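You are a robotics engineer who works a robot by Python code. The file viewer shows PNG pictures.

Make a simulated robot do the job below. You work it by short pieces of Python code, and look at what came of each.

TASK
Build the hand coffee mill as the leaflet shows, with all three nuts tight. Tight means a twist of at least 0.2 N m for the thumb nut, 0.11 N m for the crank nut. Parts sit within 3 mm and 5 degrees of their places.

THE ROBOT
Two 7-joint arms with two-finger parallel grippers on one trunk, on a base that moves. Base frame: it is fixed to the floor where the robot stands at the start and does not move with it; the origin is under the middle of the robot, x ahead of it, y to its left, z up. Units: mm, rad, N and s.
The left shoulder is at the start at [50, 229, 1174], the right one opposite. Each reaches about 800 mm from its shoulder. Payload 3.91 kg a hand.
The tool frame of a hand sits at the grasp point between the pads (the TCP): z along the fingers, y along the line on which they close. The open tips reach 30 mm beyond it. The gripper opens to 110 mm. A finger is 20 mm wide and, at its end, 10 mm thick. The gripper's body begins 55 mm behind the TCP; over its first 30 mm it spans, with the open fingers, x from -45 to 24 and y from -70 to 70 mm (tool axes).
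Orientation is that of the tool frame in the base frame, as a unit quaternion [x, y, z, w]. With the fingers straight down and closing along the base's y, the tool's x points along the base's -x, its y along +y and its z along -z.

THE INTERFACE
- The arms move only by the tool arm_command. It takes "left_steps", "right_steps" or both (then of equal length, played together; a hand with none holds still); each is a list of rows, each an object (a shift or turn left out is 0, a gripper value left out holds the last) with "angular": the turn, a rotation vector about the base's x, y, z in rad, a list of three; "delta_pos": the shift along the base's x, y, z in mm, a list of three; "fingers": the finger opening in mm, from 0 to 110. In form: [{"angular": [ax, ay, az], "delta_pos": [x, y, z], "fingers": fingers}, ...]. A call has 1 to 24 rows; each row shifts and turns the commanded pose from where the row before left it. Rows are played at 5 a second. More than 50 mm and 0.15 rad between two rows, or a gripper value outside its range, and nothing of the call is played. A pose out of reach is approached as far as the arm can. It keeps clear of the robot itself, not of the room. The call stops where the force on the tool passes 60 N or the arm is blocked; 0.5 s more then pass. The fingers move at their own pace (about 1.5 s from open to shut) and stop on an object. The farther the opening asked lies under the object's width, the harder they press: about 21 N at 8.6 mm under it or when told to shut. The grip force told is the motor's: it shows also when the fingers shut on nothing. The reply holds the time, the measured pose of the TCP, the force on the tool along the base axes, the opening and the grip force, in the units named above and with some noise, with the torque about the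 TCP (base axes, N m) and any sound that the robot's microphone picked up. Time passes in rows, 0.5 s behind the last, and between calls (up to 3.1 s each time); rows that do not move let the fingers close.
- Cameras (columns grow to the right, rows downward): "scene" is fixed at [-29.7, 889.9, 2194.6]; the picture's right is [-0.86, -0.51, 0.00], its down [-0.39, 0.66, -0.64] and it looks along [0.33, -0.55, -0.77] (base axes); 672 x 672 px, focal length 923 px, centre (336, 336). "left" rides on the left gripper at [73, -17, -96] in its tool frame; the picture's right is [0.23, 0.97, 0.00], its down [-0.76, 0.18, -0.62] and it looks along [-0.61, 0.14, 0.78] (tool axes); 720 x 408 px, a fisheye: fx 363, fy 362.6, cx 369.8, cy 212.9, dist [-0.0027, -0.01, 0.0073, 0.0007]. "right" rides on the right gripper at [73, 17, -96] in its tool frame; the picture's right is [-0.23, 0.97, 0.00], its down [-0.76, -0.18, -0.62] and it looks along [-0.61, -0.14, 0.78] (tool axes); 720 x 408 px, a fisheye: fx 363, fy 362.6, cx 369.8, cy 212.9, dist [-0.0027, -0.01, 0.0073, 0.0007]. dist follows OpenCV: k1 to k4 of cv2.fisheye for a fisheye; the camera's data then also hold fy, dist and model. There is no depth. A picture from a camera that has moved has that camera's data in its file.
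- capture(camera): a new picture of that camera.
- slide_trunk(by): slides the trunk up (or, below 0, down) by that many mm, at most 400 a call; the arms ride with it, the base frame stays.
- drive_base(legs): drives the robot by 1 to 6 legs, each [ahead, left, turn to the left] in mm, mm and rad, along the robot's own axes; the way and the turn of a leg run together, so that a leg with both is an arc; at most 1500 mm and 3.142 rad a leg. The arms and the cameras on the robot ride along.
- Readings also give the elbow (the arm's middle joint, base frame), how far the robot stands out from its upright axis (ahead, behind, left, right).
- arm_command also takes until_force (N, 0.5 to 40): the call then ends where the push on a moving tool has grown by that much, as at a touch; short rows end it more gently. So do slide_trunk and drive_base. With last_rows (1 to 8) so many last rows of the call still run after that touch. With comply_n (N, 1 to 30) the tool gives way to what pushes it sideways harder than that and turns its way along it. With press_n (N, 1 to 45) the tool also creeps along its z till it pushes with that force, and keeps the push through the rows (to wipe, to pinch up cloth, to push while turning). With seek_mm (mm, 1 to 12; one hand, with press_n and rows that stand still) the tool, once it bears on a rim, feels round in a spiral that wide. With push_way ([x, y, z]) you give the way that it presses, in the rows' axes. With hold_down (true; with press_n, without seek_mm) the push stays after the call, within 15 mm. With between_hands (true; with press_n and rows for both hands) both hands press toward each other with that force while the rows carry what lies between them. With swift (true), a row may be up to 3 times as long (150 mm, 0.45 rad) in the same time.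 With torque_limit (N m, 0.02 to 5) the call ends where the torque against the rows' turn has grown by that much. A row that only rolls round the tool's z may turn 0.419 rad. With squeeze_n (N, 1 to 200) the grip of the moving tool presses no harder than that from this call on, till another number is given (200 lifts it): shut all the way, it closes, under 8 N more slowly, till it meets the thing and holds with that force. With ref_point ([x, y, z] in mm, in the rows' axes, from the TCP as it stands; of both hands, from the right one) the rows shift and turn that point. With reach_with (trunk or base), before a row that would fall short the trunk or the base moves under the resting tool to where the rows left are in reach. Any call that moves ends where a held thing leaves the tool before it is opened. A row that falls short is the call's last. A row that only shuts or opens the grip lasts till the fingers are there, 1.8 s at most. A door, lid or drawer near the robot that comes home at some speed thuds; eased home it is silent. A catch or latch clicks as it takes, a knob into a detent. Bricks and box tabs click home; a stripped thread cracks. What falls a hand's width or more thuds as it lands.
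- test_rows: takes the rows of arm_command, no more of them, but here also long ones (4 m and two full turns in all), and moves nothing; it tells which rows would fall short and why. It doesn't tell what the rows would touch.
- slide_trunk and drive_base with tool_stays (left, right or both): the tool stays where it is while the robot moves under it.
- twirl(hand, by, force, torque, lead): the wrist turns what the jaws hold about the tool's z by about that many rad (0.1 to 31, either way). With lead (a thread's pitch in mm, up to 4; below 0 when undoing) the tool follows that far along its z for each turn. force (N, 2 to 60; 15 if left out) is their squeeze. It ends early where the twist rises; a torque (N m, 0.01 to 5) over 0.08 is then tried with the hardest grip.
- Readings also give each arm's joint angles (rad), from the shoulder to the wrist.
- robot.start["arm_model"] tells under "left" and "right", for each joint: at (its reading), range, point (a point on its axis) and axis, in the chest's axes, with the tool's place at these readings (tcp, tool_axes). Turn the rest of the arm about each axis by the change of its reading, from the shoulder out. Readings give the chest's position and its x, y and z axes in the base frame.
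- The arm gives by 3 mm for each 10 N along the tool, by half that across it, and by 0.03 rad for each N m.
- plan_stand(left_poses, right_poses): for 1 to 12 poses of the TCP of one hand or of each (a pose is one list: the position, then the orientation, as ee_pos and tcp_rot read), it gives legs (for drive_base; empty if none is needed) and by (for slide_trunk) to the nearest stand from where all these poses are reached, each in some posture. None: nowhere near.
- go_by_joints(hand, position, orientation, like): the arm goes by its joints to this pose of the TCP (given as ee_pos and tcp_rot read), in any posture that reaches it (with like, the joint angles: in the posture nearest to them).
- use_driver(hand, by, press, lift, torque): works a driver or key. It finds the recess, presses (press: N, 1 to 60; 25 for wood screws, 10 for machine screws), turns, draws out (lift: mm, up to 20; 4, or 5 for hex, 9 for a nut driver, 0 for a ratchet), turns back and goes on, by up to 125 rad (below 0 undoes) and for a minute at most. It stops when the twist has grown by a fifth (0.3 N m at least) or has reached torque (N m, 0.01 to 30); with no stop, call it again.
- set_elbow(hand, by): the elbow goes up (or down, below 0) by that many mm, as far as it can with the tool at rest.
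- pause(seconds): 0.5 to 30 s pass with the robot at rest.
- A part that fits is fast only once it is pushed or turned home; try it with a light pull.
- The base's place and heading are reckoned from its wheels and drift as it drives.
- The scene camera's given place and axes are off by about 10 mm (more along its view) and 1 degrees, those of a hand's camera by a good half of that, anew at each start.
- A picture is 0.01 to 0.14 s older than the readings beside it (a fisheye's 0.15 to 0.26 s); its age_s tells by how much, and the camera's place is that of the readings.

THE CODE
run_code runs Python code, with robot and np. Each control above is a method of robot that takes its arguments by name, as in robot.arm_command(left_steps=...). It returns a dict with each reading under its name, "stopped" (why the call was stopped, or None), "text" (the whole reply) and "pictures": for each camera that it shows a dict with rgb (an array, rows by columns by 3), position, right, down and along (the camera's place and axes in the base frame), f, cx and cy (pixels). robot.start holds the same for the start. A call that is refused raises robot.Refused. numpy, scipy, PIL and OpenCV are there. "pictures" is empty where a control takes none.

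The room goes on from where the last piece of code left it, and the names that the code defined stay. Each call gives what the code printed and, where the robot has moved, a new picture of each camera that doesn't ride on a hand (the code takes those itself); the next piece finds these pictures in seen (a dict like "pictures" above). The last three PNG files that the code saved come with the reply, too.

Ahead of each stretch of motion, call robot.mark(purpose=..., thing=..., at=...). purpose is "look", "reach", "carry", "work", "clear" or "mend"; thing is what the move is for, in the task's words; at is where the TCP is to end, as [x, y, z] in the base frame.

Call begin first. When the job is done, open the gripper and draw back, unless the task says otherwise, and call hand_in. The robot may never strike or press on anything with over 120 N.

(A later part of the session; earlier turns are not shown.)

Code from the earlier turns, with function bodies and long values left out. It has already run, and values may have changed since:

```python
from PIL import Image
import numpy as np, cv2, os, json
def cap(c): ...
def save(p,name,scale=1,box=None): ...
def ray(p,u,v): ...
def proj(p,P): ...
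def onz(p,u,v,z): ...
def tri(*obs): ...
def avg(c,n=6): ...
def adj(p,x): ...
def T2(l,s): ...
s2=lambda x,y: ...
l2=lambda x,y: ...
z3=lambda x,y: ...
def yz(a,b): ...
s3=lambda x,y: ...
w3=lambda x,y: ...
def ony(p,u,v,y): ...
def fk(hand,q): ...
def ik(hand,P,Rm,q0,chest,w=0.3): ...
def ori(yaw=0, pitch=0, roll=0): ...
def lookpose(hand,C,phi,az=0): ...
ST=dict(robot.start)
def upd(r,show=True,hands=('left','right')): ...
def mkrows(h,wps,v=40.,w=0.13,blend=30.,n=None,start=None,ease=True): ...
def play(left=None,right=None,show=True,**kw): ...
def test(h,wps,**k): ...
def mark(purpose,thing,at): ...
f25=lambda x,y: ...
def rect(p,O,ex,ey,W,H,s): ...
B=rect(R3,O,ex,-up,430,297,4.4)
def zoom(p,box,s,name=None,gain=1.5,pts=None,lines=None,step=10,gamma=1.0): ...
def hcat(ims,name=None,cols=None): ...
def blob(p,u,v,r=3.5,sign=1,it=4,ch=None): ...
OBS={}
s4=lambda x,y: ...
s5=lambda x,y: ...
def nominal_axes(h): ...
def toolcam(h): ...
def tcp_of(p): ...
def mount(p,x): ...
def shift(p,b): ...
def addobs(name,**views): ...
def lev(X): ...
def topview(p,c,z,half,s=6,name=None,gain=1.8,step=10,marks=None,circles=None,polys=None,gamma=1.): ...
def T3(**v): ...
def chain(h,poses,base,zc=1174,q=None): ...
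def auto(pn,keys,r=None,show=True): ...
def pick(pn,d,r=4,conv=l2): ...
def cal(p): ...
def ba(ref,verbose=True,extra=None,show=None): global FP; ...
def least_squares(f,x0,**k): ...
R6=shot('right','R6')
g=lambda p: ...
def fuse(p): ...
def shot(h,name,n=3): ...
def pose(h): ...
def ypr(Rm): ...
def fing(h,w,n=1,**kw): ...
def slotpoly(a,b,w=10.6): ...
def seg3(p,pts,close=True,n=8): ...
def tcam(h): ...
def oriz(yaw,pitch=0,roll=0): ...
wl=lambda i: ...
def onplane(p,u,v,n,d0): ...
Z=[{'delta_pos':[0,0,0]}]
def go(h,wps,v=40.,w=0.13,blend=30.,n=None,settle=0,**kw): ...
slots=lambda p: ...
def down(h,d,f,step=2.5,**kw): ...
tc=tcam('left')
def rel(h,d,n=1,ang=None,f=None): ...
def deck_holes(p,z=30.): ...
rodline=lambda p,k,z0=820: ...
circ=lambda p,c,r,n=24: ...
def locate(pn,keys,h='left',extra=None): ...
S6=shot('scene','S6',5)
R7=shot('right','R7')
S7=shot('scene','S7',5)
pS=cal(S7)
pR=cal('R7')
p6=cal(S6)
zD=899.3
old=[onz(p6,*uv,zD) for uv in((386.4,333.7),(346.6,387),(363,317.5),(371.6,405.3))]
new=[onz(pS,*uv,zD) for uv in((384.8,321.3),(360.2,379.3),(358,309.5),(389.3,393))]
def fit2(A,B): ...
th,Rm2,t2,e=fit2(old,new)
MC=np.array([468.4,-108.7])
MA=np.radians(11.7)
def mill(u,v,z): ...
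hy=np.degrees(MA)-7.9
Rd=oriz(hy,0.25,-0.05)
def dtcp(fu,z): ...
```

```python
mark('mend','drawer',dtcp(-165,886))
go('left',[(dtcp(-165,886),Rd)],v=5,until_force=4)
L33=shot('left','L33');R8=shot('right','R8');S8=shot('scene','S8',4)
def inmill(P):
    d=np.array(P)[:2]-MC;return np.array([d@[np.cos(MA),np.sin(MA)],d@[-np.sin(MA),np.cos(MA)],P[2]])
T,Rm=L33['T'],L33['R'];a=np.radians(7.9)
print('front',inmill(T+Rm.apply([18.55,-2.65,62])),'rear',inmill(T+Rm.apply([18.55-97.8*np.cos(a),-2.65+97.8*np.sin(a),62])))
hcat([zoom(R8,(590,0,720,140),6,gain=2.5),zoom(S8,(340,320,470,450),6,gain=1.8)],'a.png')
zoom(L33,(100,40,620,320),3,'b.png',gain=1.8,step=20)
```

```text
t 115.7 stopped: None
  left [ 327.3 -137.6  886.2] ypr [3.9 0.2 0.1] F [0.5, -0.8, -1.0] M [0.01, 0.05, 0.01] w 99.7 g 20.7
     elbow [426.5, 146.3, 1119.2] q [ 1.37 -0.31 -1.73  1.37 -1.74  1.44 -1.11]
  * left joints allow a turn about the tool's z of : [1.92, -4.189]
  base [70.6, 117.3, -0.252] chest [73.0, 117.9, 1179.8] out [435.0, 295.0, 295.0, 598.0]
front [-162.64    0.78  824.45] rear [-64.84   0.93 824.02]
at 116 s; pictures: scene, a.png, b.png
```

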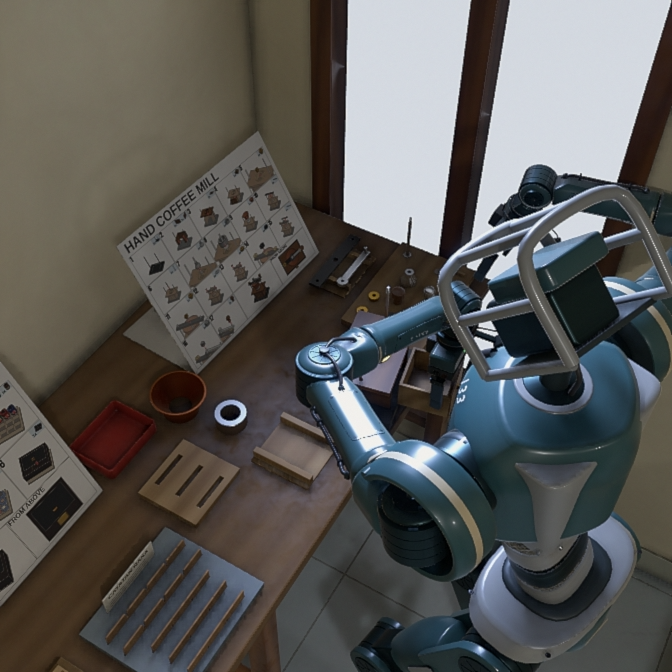

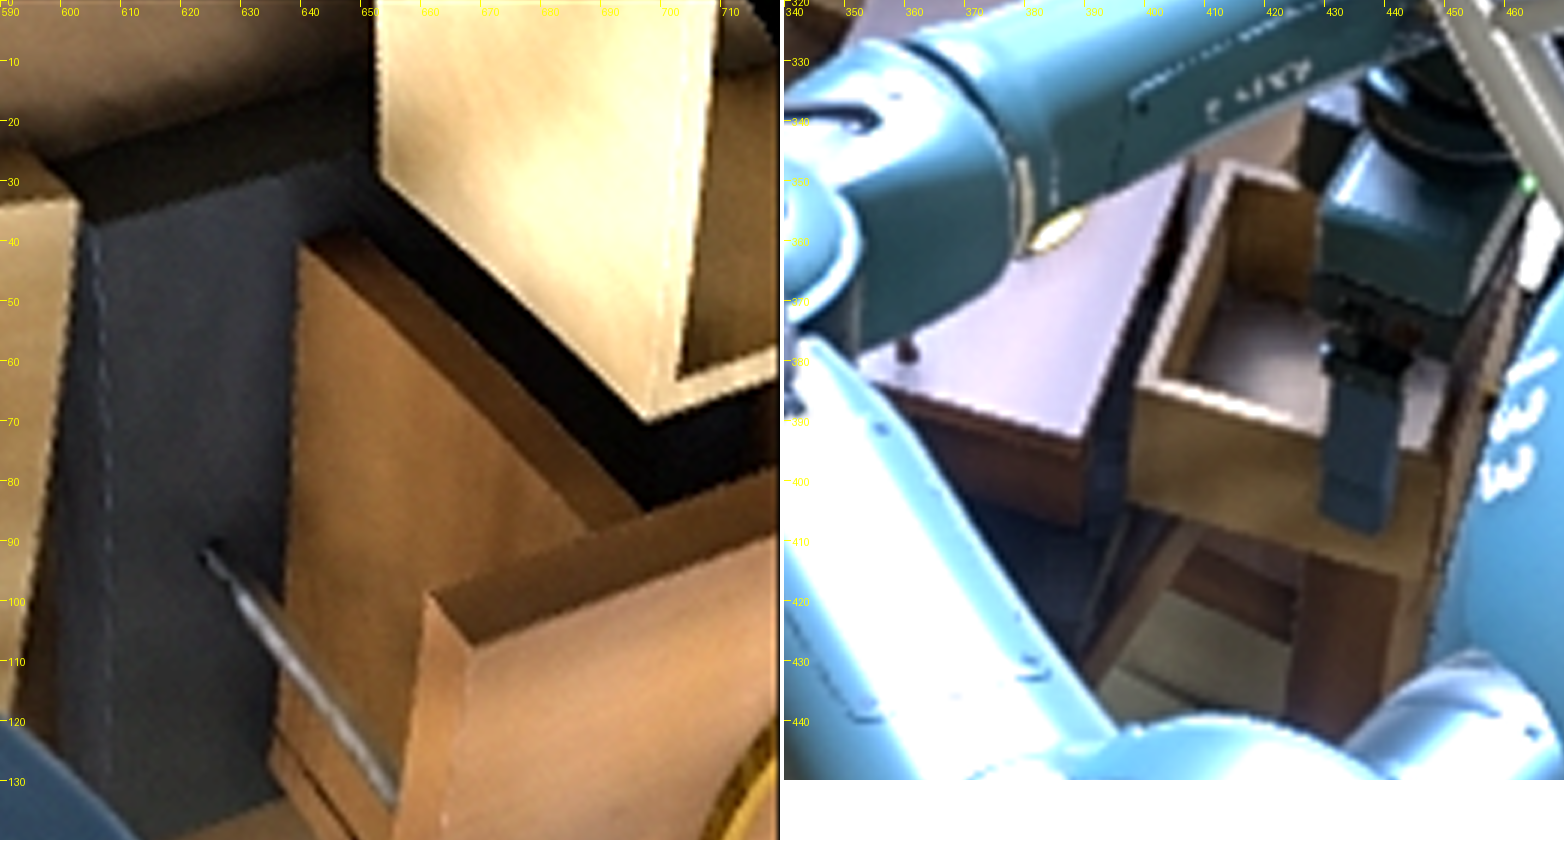

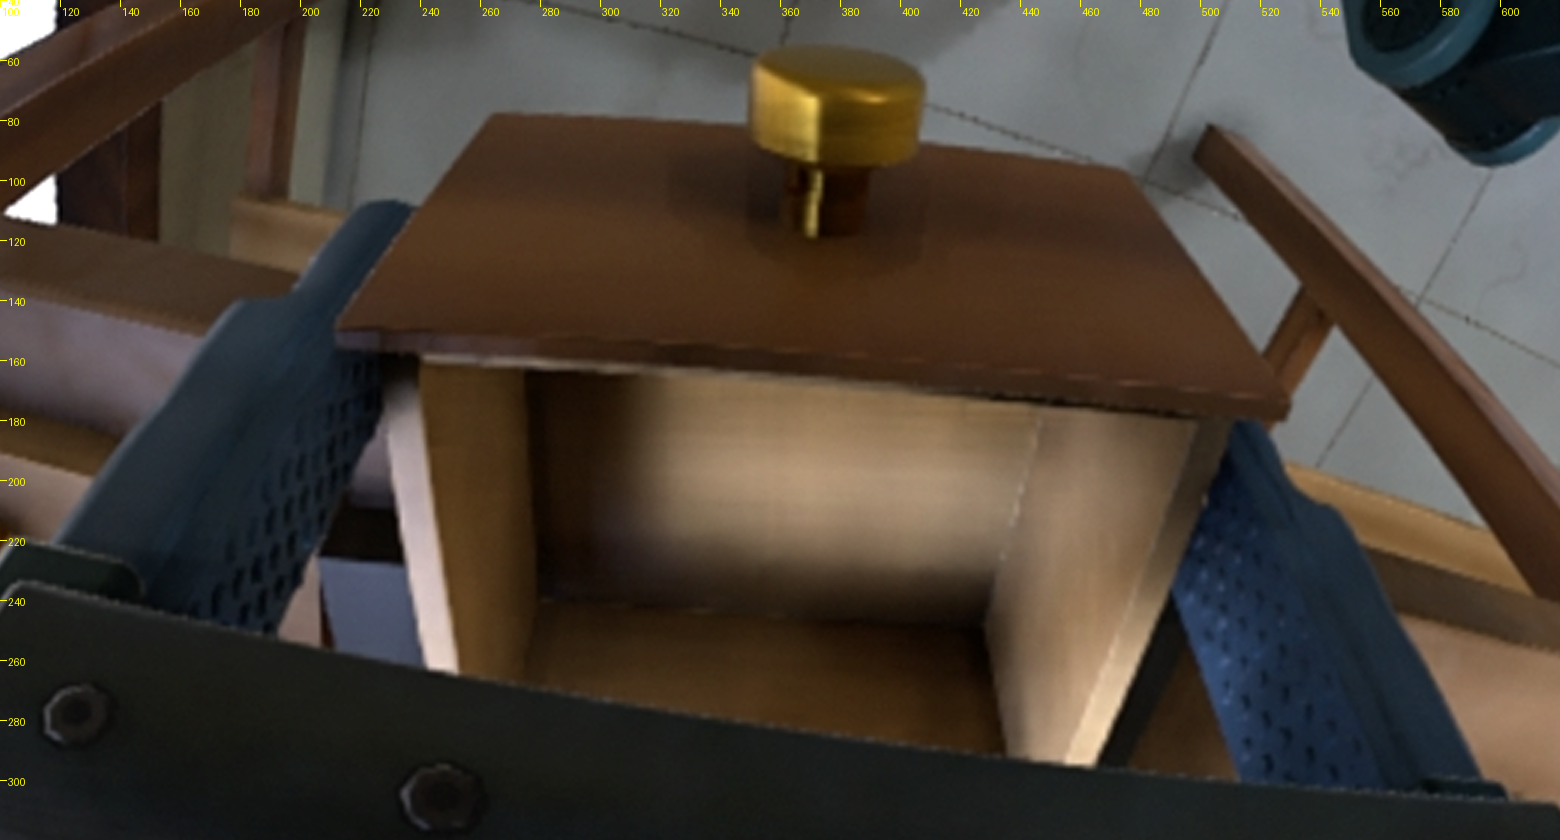

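```python
OBS['R8']={};locate('R8',['nut1','w1','w2','cone','hub'],h='right');pR=cal('R8');pS=cal(S8)
X,e=tri((pR,698,70.5),(pS,412.8,346.3));print('rear right top',inmill(X),e)
print('rear right bottom',inmill(onz(pR,653,29.5,824.3)),'top',inmill(onz(pR,698,70.5,883.3)))
print('wall front',inmill(onz(pR,649.5,37.5,819.8)),inmill(onz(pR,640.3,40.3,819.8)),'rod',inmill(onz(pR,625,92,819.8)))
print('scene rear left',inmill(onz(pS,398.6,384.5,883.3)),'rear right',inmill(onz(pS,412.8,346.3,883.3)),'left wall foot',inmill(onz(pS,388.5,407.3,819.8)))
```

```text
R8 read [ 355.  -396.2  975. ] map [ 354.9 -395.5  975.3] [ -4.36 -15.17   0.06] rms 0.25
rear right top [-64.23 -46.85 883.2 ] [0.2, 0.2]
rear right bottom [-63.73 -47.04 824.3 ] top [-64.68 -47.06 883.3 ]
wall front [-52.92 -47.53 819.8 ] [-53.03 -58.02 819.8 ] rod [ -0.08 -75.64 819.8 ]
scene rear left [-64.7  50.7 883.3] rear right [-64.09 -46.93 883.3 ] left wall foot [-51.55  59.33 819.8 ]
at 116 s; pictures: none, as the robot has not moved
```

```python
U=np.array([np.cos(MA),np.sin(MA),0]);V=np.array([-np.sin(MA),np.cos(MA),0])
mark('carry','drawer',dtcp(-101,884))
play(left=rel('left',4*U-1.7*V,2)+Z*1,show=False)
R9=shot('right','R9');OBS['R9']={};locate('R9',['nut1','w1','w2','cone','hub'],h='right');pR=cal('R9')
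S9=shot('scene','S9',4);pS=cal(S9)
T,Rm=pose('left');print('rear',inmill(T+Rm.apply([18.55-97.8*np.cos(a),-2.65+97.8*np.sin(a),62])))
mk=lambda p,u,v:[proj(p,mill(u,v,z)) for z in(824.3,883.3)]
hcat([zoom(R9,(630,10,720,100),9,gain=2.5,lines=[mk(pR,-60,-48.7)]),zoom(S9,(380,335,430,415),10,gain=1.8,lines=[mk(pS,-60,-48.7),mk(pS,-60,48.7)])],'a.png')
```

```text
R9 read [ 355.  -396.2  975. ] map [ 355.  -395.6  975.2] [ -4.35 -15.18   0.06] rms 0.23
rear [-62.51   0.39 822.73]
at 116 s; pictures: scene, a.png
```

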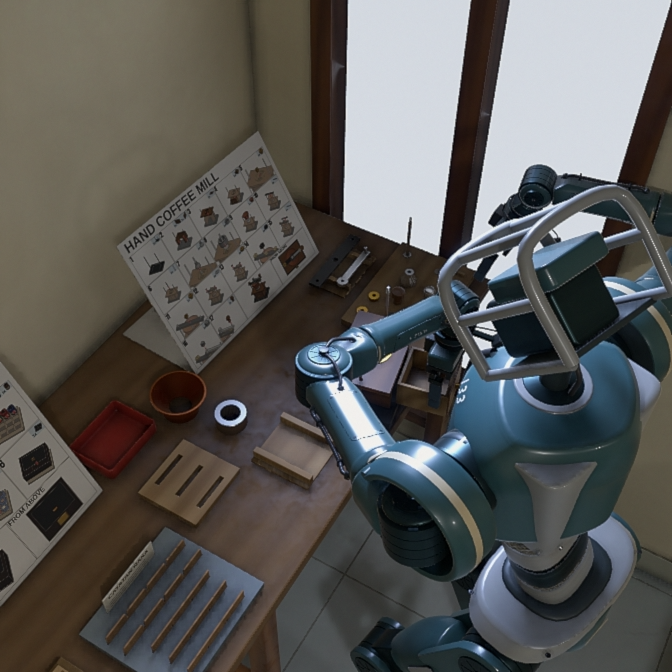

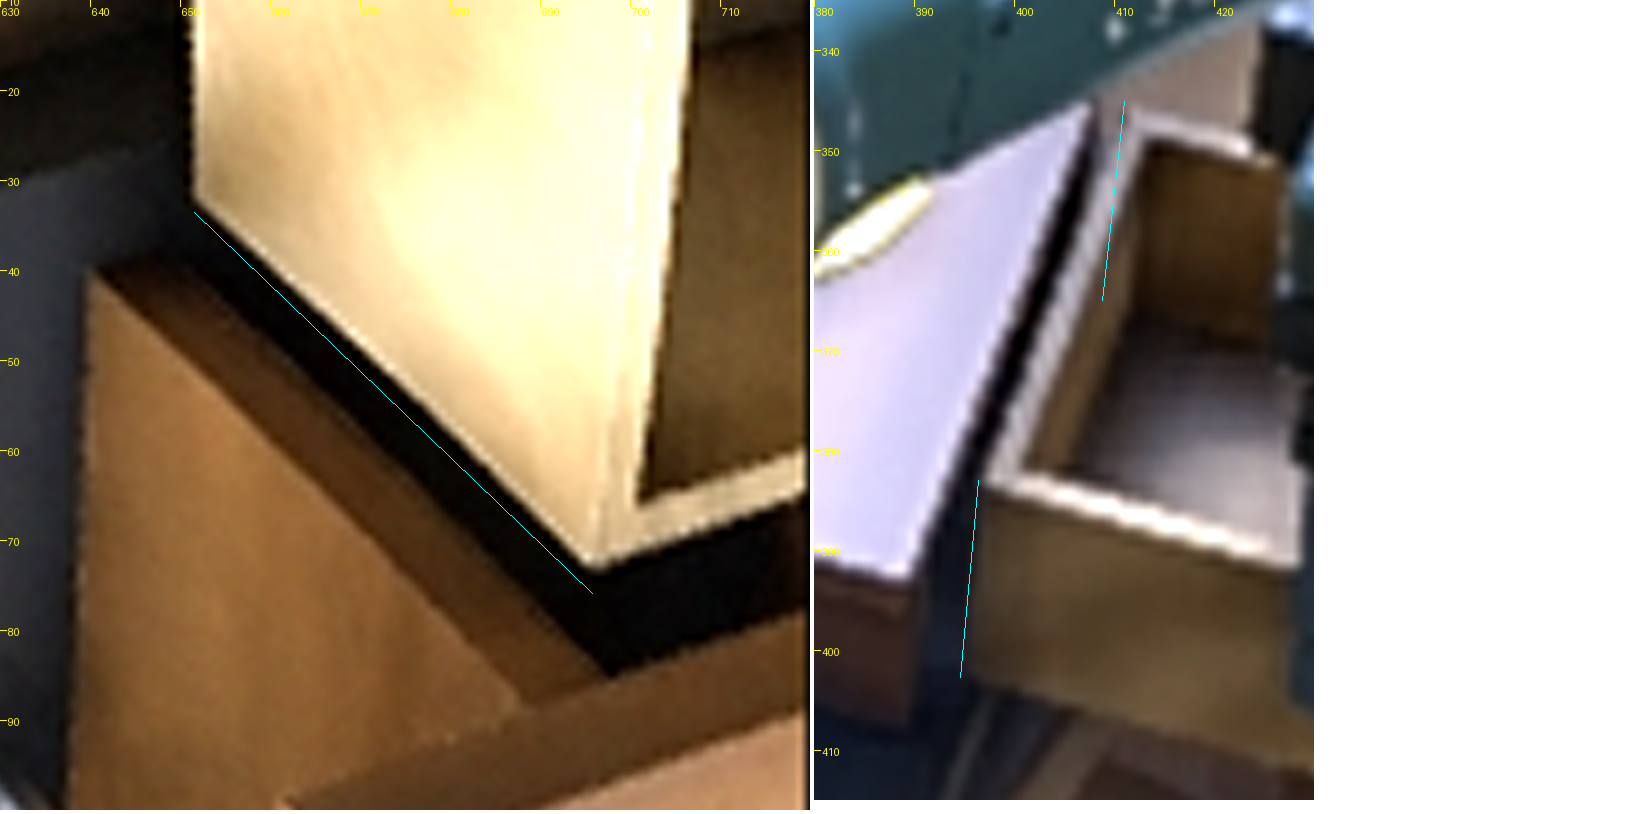

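```python
play(left=rel('left',3*U-0.4*V+[0,0,0.6],1)+rel('left',56*U,12),until_force=5)
T,Rm=pose('left');print('front',inmill(T+Rm.apply([18.55,-2.65,62])))
L34=shot('left','L34');zoom(L34,(100,40,620,320),3,'b.png',gain=1.8,step=20)
```

```text
t 117.8 stopped: stopped in row 4 (left hand): the force on the tool changed by as much as was asked; the commanded pose now lies on the row's line, as far along as the tool got
  left [ 338.2 -135.9  885.5] ypr [4.  0.6 0. ] F [-0.6, -0.3, -1.3] M [0.0, 0.02, 0.02] w 98.7 g 18.6
     elbow [426.7, 149.3, 1119.9] q [ 1.37 -0.29 -1.73  1.35 -1.73  1.43 -1.14]
  * left joints allow a turn about the tool's z of : [1.745, -4.363]
  * stopped in row 4 (left hand) : the force on the tool changed by as much as was asked; the commanded pose now lies on the row's line, as far along as the tool got
  base [70.6, 117.3, -0.252] chest [73.0, 117.9, 1179.8] out [435.0, 295.0, 295.0, 598.0]
front [-151.83    0.34  823.64]
at 118 s; pictures: scene, b.png
```

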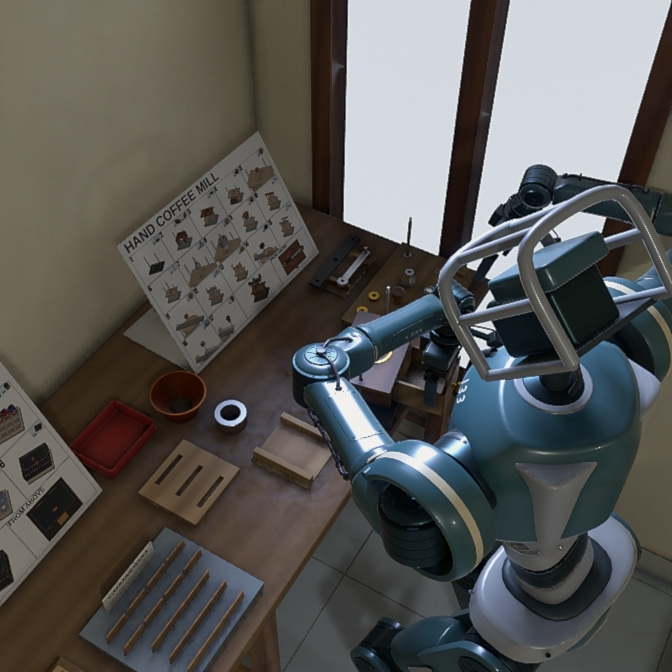

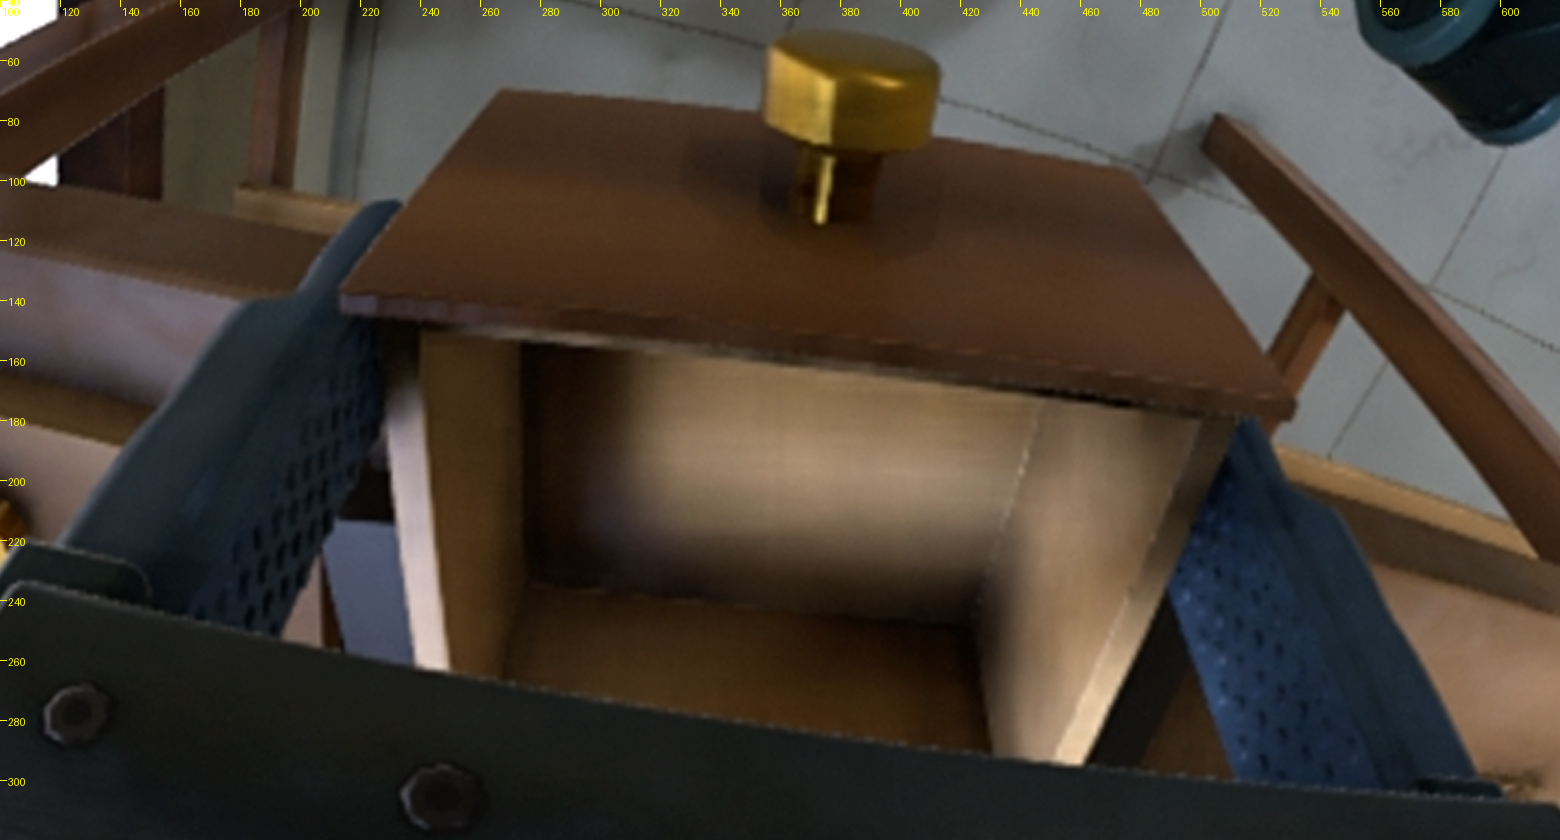

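```python
def drawer_in_tool(pR_,pL_,bR_,bL_):
    A,B,C,D=onz(tc,*pR_,-5.6),onz(tc,*pL_,-5.6),onz(tc,*bR_,62),onz(tc,*bL_,62)
    print(A,B,C,D)
    f=(A+B)/2;ang=np.arctan2((B-A)[0],(B-A)[1]);return f,ang
f,a=drawer_in_tool((213,138),(532.5,172),(266.3,69.3),(477.5,96.5));print(f,np.degrees(a))
print('front',inmill(T+Rm.apply([f[0],f[1],62])),'rear',inmill(T+Rm.apply([f[0]-97.8*np.cos(a),f[1]+97.8*np.sin(a),62])))
R10=shot('right','R10');OBS['R10']={};locate('R10',['nut1','w1','w2','cone','hub'],h='right');pR=cal('R10')
S10=shot('scene','S10',4);pS=cal(S10)
hcat([zoom(R10,(630,10,720,100),9,gain=2.5,lines=[mk(pR,-54,-48.7)]),zoom(S10,(380,335,430,415),10,gain=1.8,lines=[mk(pS,-54,-48.7),mk(pS,-54,48.7)])],'a.png')
```

```text
[ 15.71 -50.59  -5.6 ] [26.23 46.59 -5.6 ] [ 15.85 -50.55  62.  ] [25.24 47.   62.  ]
[20.97 -2.   -5.6 ] 6.182424460981346
front [-154.14    1.32  823.66] rear [-56.38  -1.37 822.79]
R10 read [ 355.1 -396.1  975. ] map [ 355.  -395.6  975.2] [ -4.37 -15.17   0.05] rms 0.19
at 118 s; pictures: a.png
```

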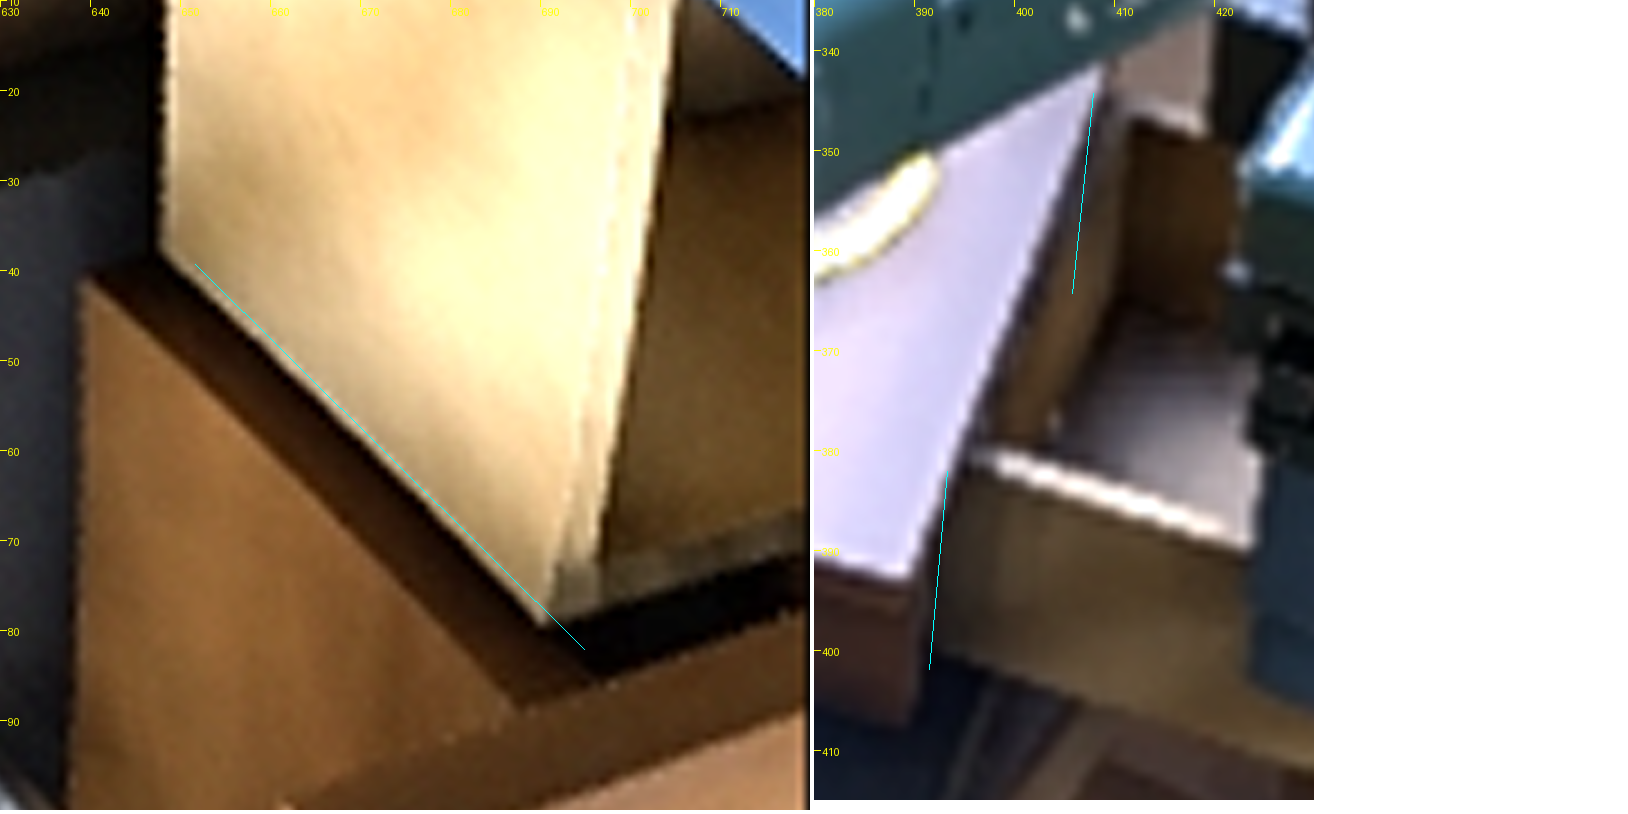

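```python
play(left=rel('left',-1.5*U,1)+rel('left',0.6*V+[0,0,0.5],2,ang=[0,np.radians(-0.3),np.radians(1.7)])+Z*2,show=False)
T,Rm=pose('left');print(ypr(Rm),'front',inmill(T+Rm.apply([f[0],f[1],62])),'rear',inmill(T+Rm.apply([f[0]-97.8*np.cos(a),f[1]+97.8*np.sin(a),62])))
R10=shot('right','R10');OBS['R10']={};locate('R10',['nut1','w1','w2','cone','hub'],h='right');pR=cal('R10')
S10=shot('scene','S10',4);pS=cal(S10)
hcat([zoom(R10,(630,10,720,100),7,gain=2.5,lines=[mk(pR,-57,-47.8)]),zoom(S10,(380,335,430,415),8,gain=1.8,lines=[mk(pS,-57,-47.8),mk(pS,-57,49.8)])],'a.png')
```

```text
[ 5.8  -0.13 -0.16] front [-155.29   -0.01  823.94] rear [-57.5    0.48 824.13]
R10 read [ 355.  -396.2  975. ] map [ 355.  -395.5  975.2] [ -4.37 -15.18   0.06] rms 0.27
at 119 s; pictures: scene, a.png
```

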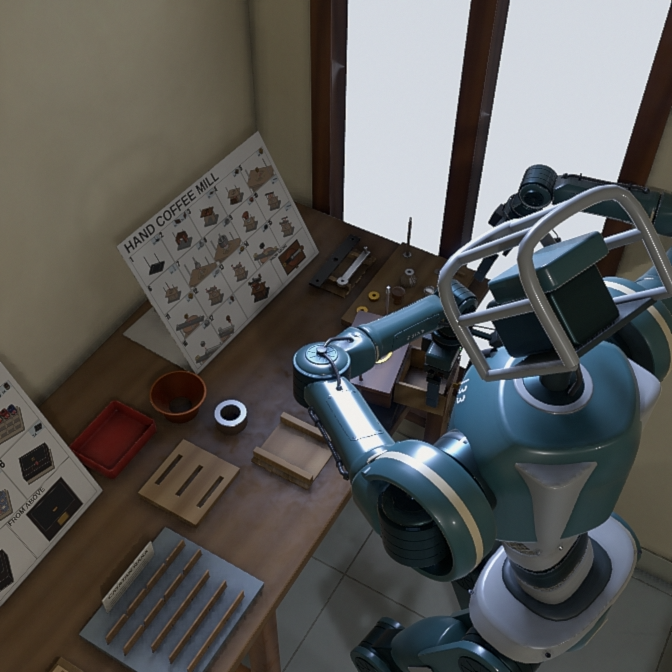

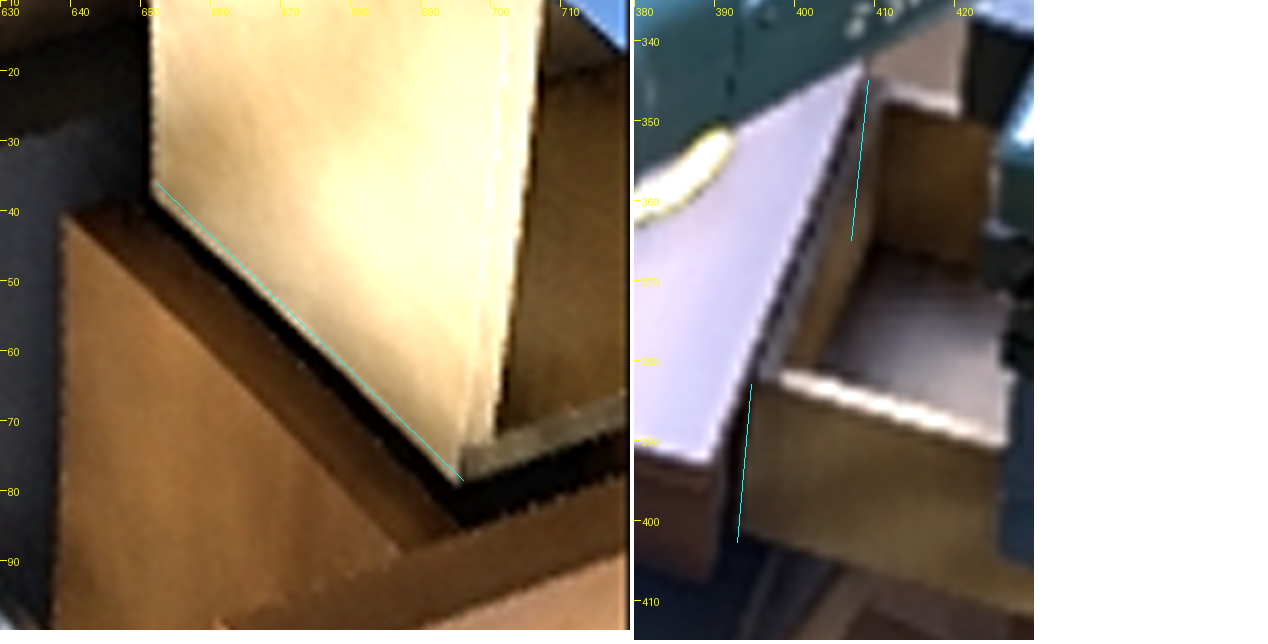

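```python
play(left=rel('left',1*U+0.8*V,1)+rel('left',6*U,3)+rel('left',45*U,10),until_force=5)
T,Rm=pose('left');print('front',inmill(T+Rm.apply([f[0],f[1],62])))
L34=shot('left','L34');zoom(L34,(100,40,620,320),3,'b.png',gain=1.8,step=20)
```

```text
t 122.0 stopped: None
  left [ 388.  -126.4  887. ] ypr [ 5.8 -0.1 -0. ] F [0.1, 1.3, -0.6] M [0.02, 0.03, 0.02] w 98.7 g 18.7
     elbow [440.1, 165.8, 1123.4] q [ 1.39 -0.22 -1.72  1.31 -1.72  1.42 -1.23]
  * left joints allow a turn about the tool's z of : [1.745, -4.538]
  base [70.6, 117.3, -0.252] chest [72.9, 118.0, 1179.8] out [435.0, 295.0, 295.0, 598.0]
front [-102.79   -0.83  824.31]
at 122 s; pictures: scene, b.png
```

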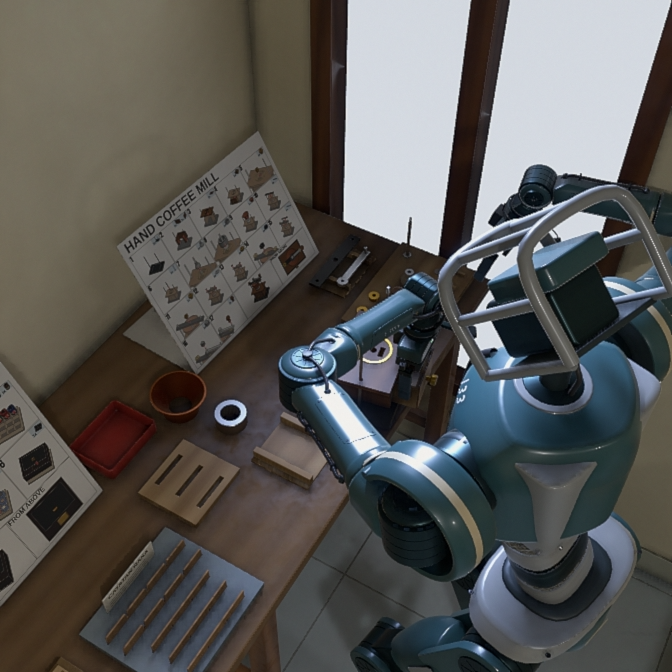

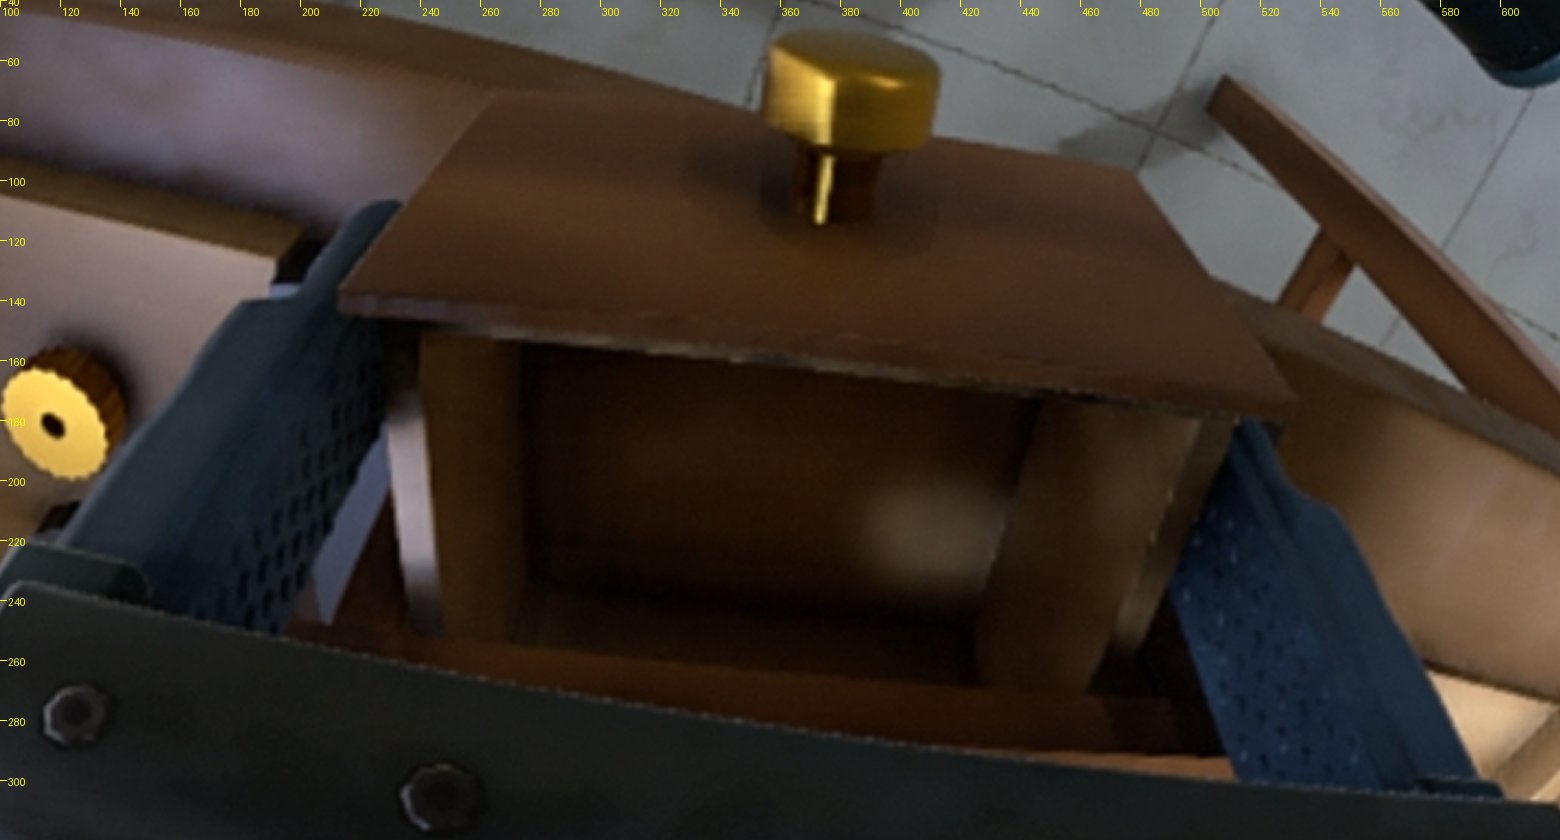

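```python
down('left',6,3,step=2,show=False);print(ST['left_ee_pos'],ST['stopped'])
mark('clear','drawer',mill(-140,0,880))
fing('left',110,show=False)
go('left',[(mill(-122,0.5,883),oriz(9),110),(mill(-141,0.5,880),oriz(11.7),50)],v=18,show=False)
fing('left',2)
L35=shot('left','L35');print(inmill(L35['T']));save(L35,'l.png',1.5)
```

```text
[387.2, -126.2, 883.6] stopped in row 3 (left hand): the force on the tool changed by as much as was asked; the commanded pose now lies on the row's line, as far along as the tool got
t 126.5 stopped: None
  left [ 329.7 -137.4  878.4] ypr [11.6 -0.2 -0. ] F [-0.2, 0.0, 0.4] M [0.03, -0.01, 0.02] w 0.0 g 16.2
     elbow [420.7, 146.3, 1117.3] q [ 1.36 -0.31 -1.75  1.36 -1.75  1.43 -0.98]
  * left_mean force : [0.02, 0.04, 0.16]
  * right_mean force : [0.02, 0.53, 0.15]
  * left joints allow a turn about the tool's z of : [1.92, -4.189]
  base [70.6, 117.3, -0.252] chest [72.9, 117.9, 1179.8] out [435.0, 295.0, 295.0, 598.0]
[-141.8     0.4   879.13]
at 127 s; pictures: scene, l.png
```

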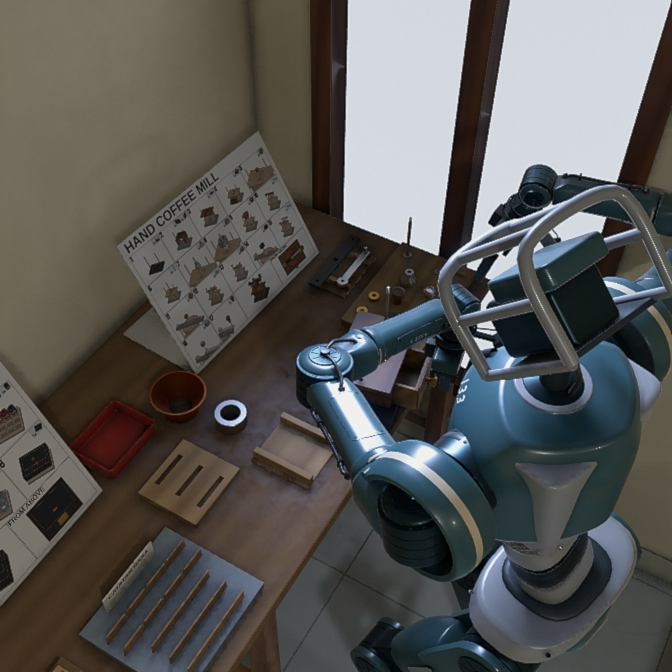

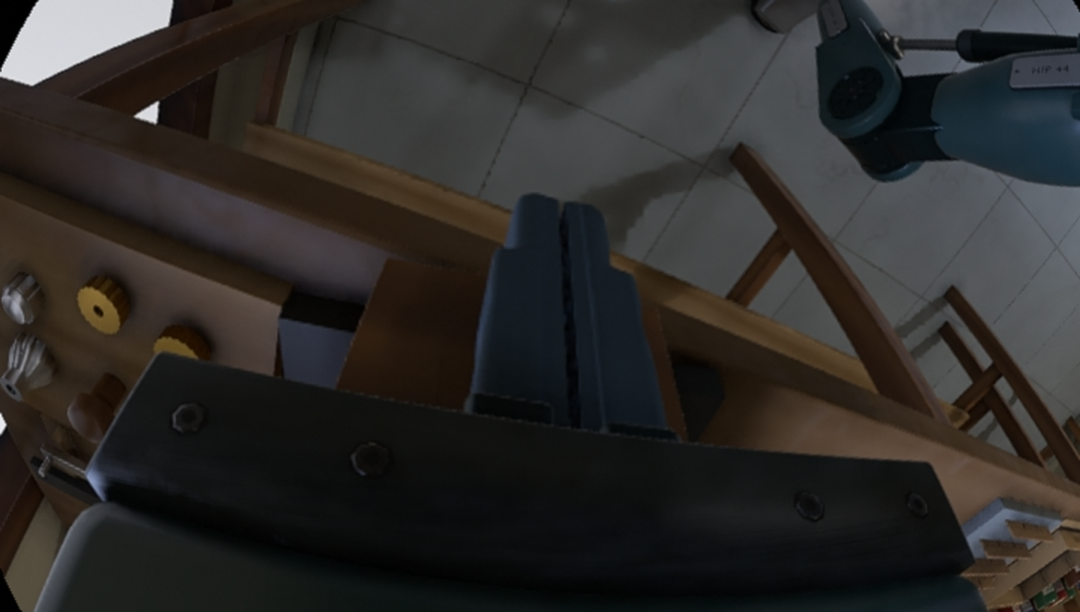

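```python
mark('work','drawer',mill(-84,0,880))
play(left=rel('left',55*U,12),until_force=4)
L36=shot('left','L36');print(inmill(L36['T']));p=cal(L36)
zoom(L36,(160,110,560,300),4,'a.png',gain=2.8,step=20,lines=[seg3(p,[mill(-55,-60,821.3),mill(-55,60,821.3)],close=False),seg3(p,[mill(-66,-95,821.3),mill(-66,95,821.3)],close=False)])
```

```text
t 129.3 stopped: None
  left [ 382.6 -125.7  878.7] ypr [11.6 -0.1 -0.1] F [-1.9, -0.5, -0.1] M [-0.02, 0.0, -0.02] w 0.0 g 15.9
     elbow [438.1, 164.6, 1118.5] q [ 1.38 -0.23 -1.73  1.31 -1.73  1.41 -1.11]
  * left joints allow a turn about the tool's z of : [1.745, -4.189]
  base [70.6, 117.3, -0.252] chest [72.8, 117.9, 1179.8] out [435.0, 295.0, 295.0, 598.0]
[-87.08   0.52 879.52]
at 129 s; pictures: scene, a.png
```

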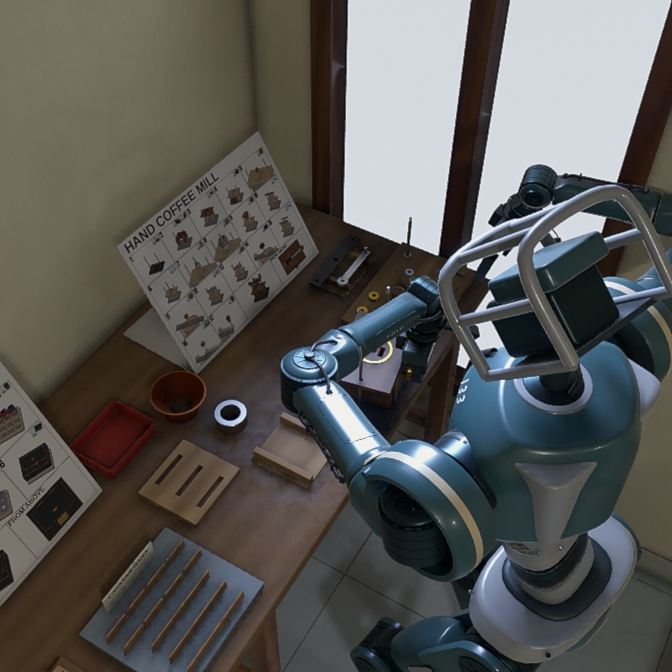

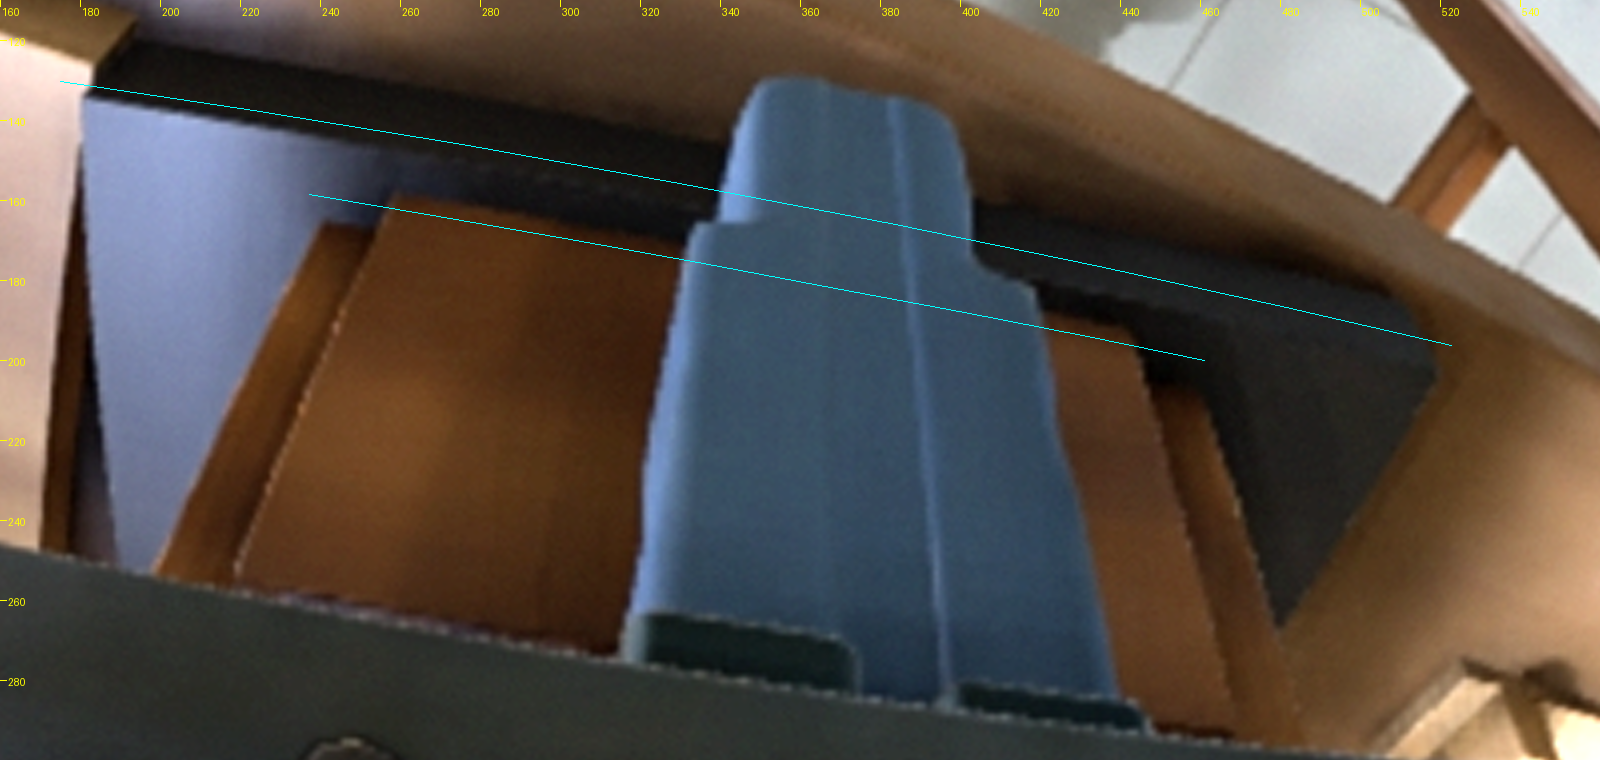

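```python
play(left=rel('left',10*U,6),until_force=3.5)
L36=shot('left','L36');print(inmill(L36['T']));p=cal(L36)
zoom(L36,(160,110,560,300),4,'a.png',gain=2.8,step=20)
```

```text
t 130.3 stopped: stopped in row 3 (left hand): the force on the tool changed by as much as was asked; the commanded pose now lies on the row's line, as far along as the tool got
  left [ 383.1 -125.7  878.6] ypr [11.6 -0.1 -0.1] F [-0.2, -0.7, -0.5] M [-0.04, 0.03, 0.01] w 0.0 g 16.1
     elbow [438.1, 164.6, 1118.5] q [ 1.38 -0.23 -1.73  1.31 -1.73  1.41 -1.11]
  * left joints allow a turn about the tool's z of : [1.745, -4.189]
  * stopped in row 3 (left hand) : the force on the tool changed by as much as was asked; the commanded pose now lies on the row's line, as far along as the tool got
  base [70.7, 117.3, -0.252] chest [72.9, 117.9, 1179.8] out [435.0, 295.0, 295.0, 598.0]
[-86.57   0.42 879.35]
at 130 s; pictures: scene, a.png
```

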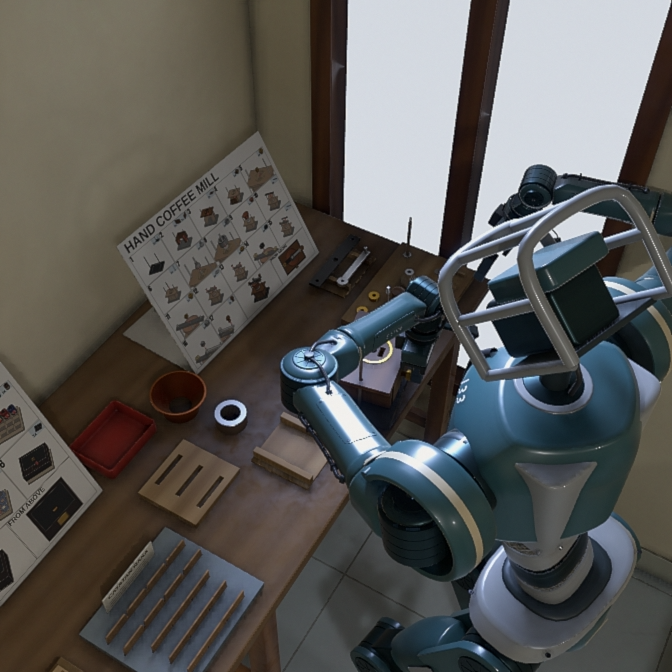

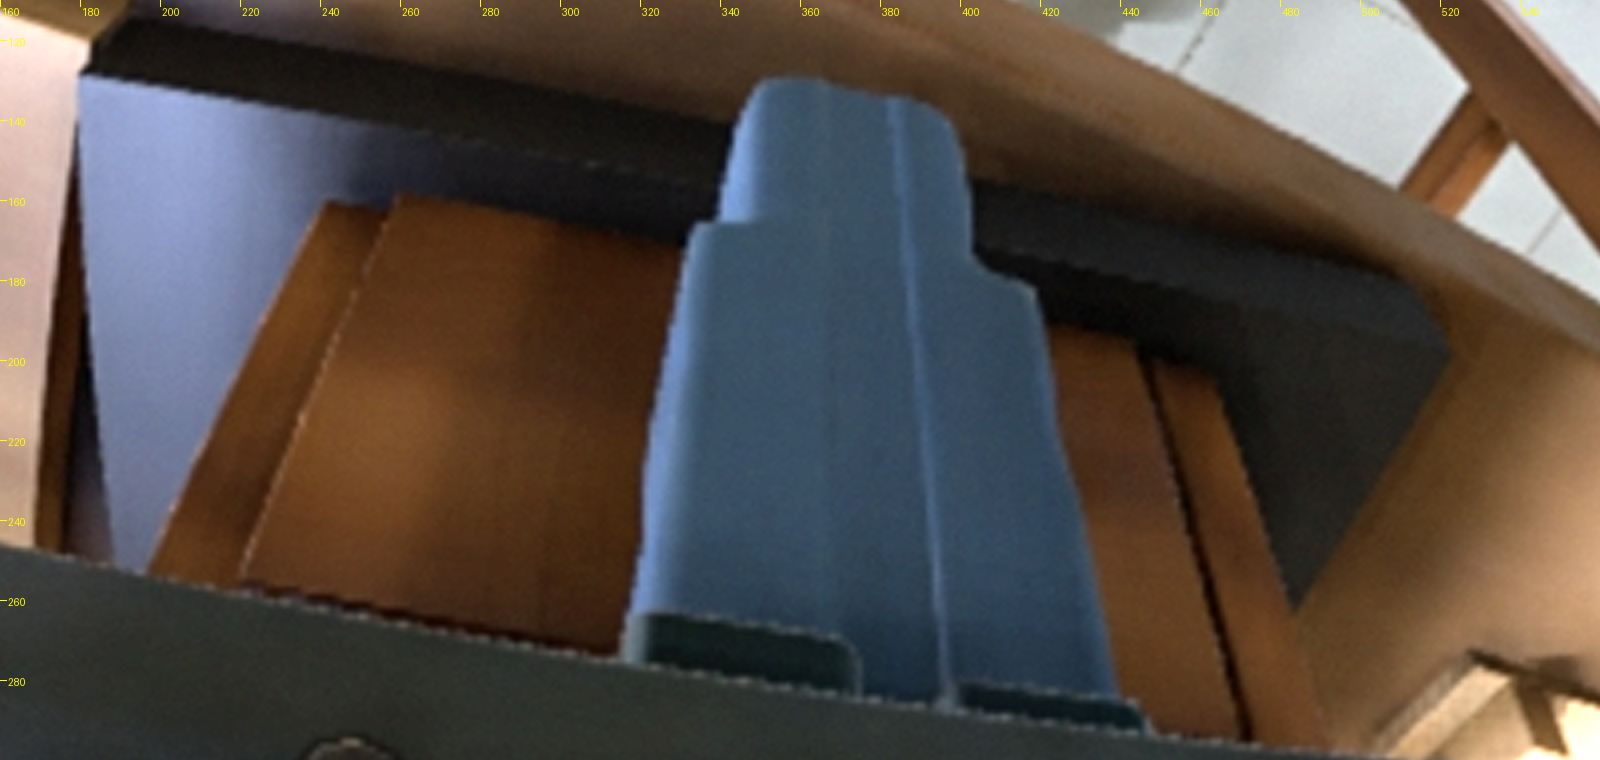

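```python
upd(robot.pause(seconds=0.5),False)
L37=shot('left','L37');p=cal(L37);print(inmill(L37['T']))
zoom(L37,(160,110,560,300),4,'a.png',gain=2.8,step=20)
# knob length from the picture taken while gripping
for z in (22,25,28): print(z,onz(tc,391.5,73,z), onz(tc,361,86,z),onz(tc,420.5,84,z))
im=Image.fromarray(g(B) if False else np.clip(B.astype(float)*1.7,0,255).astype(np.uint8)).crop((1370,980,1800,1290)).resize((1290,930),Image.LANCZOS);im.save('b.png')
R11=shot('right','R11');zoom(R11,(590,0,720,120),7,'c.png',gain=2.5)
```

```text
[-86.58   0.45 879.42]
22 [36.49 -0.93 22.  ] [29.58 -9.68 22.  ] [35.17  9.59 22.  ]
25 [35.65 -0.49 25.  ] [28.56 -9.47 25.  ] [34.3  10.29 25.  ]
28 [34.82 -0.06 28.  ] [27.55 -9.26 28.  ] [33.43 10.99 28.  ]
at 131 s; pictures: scene, a.png, b.png, c.png
```

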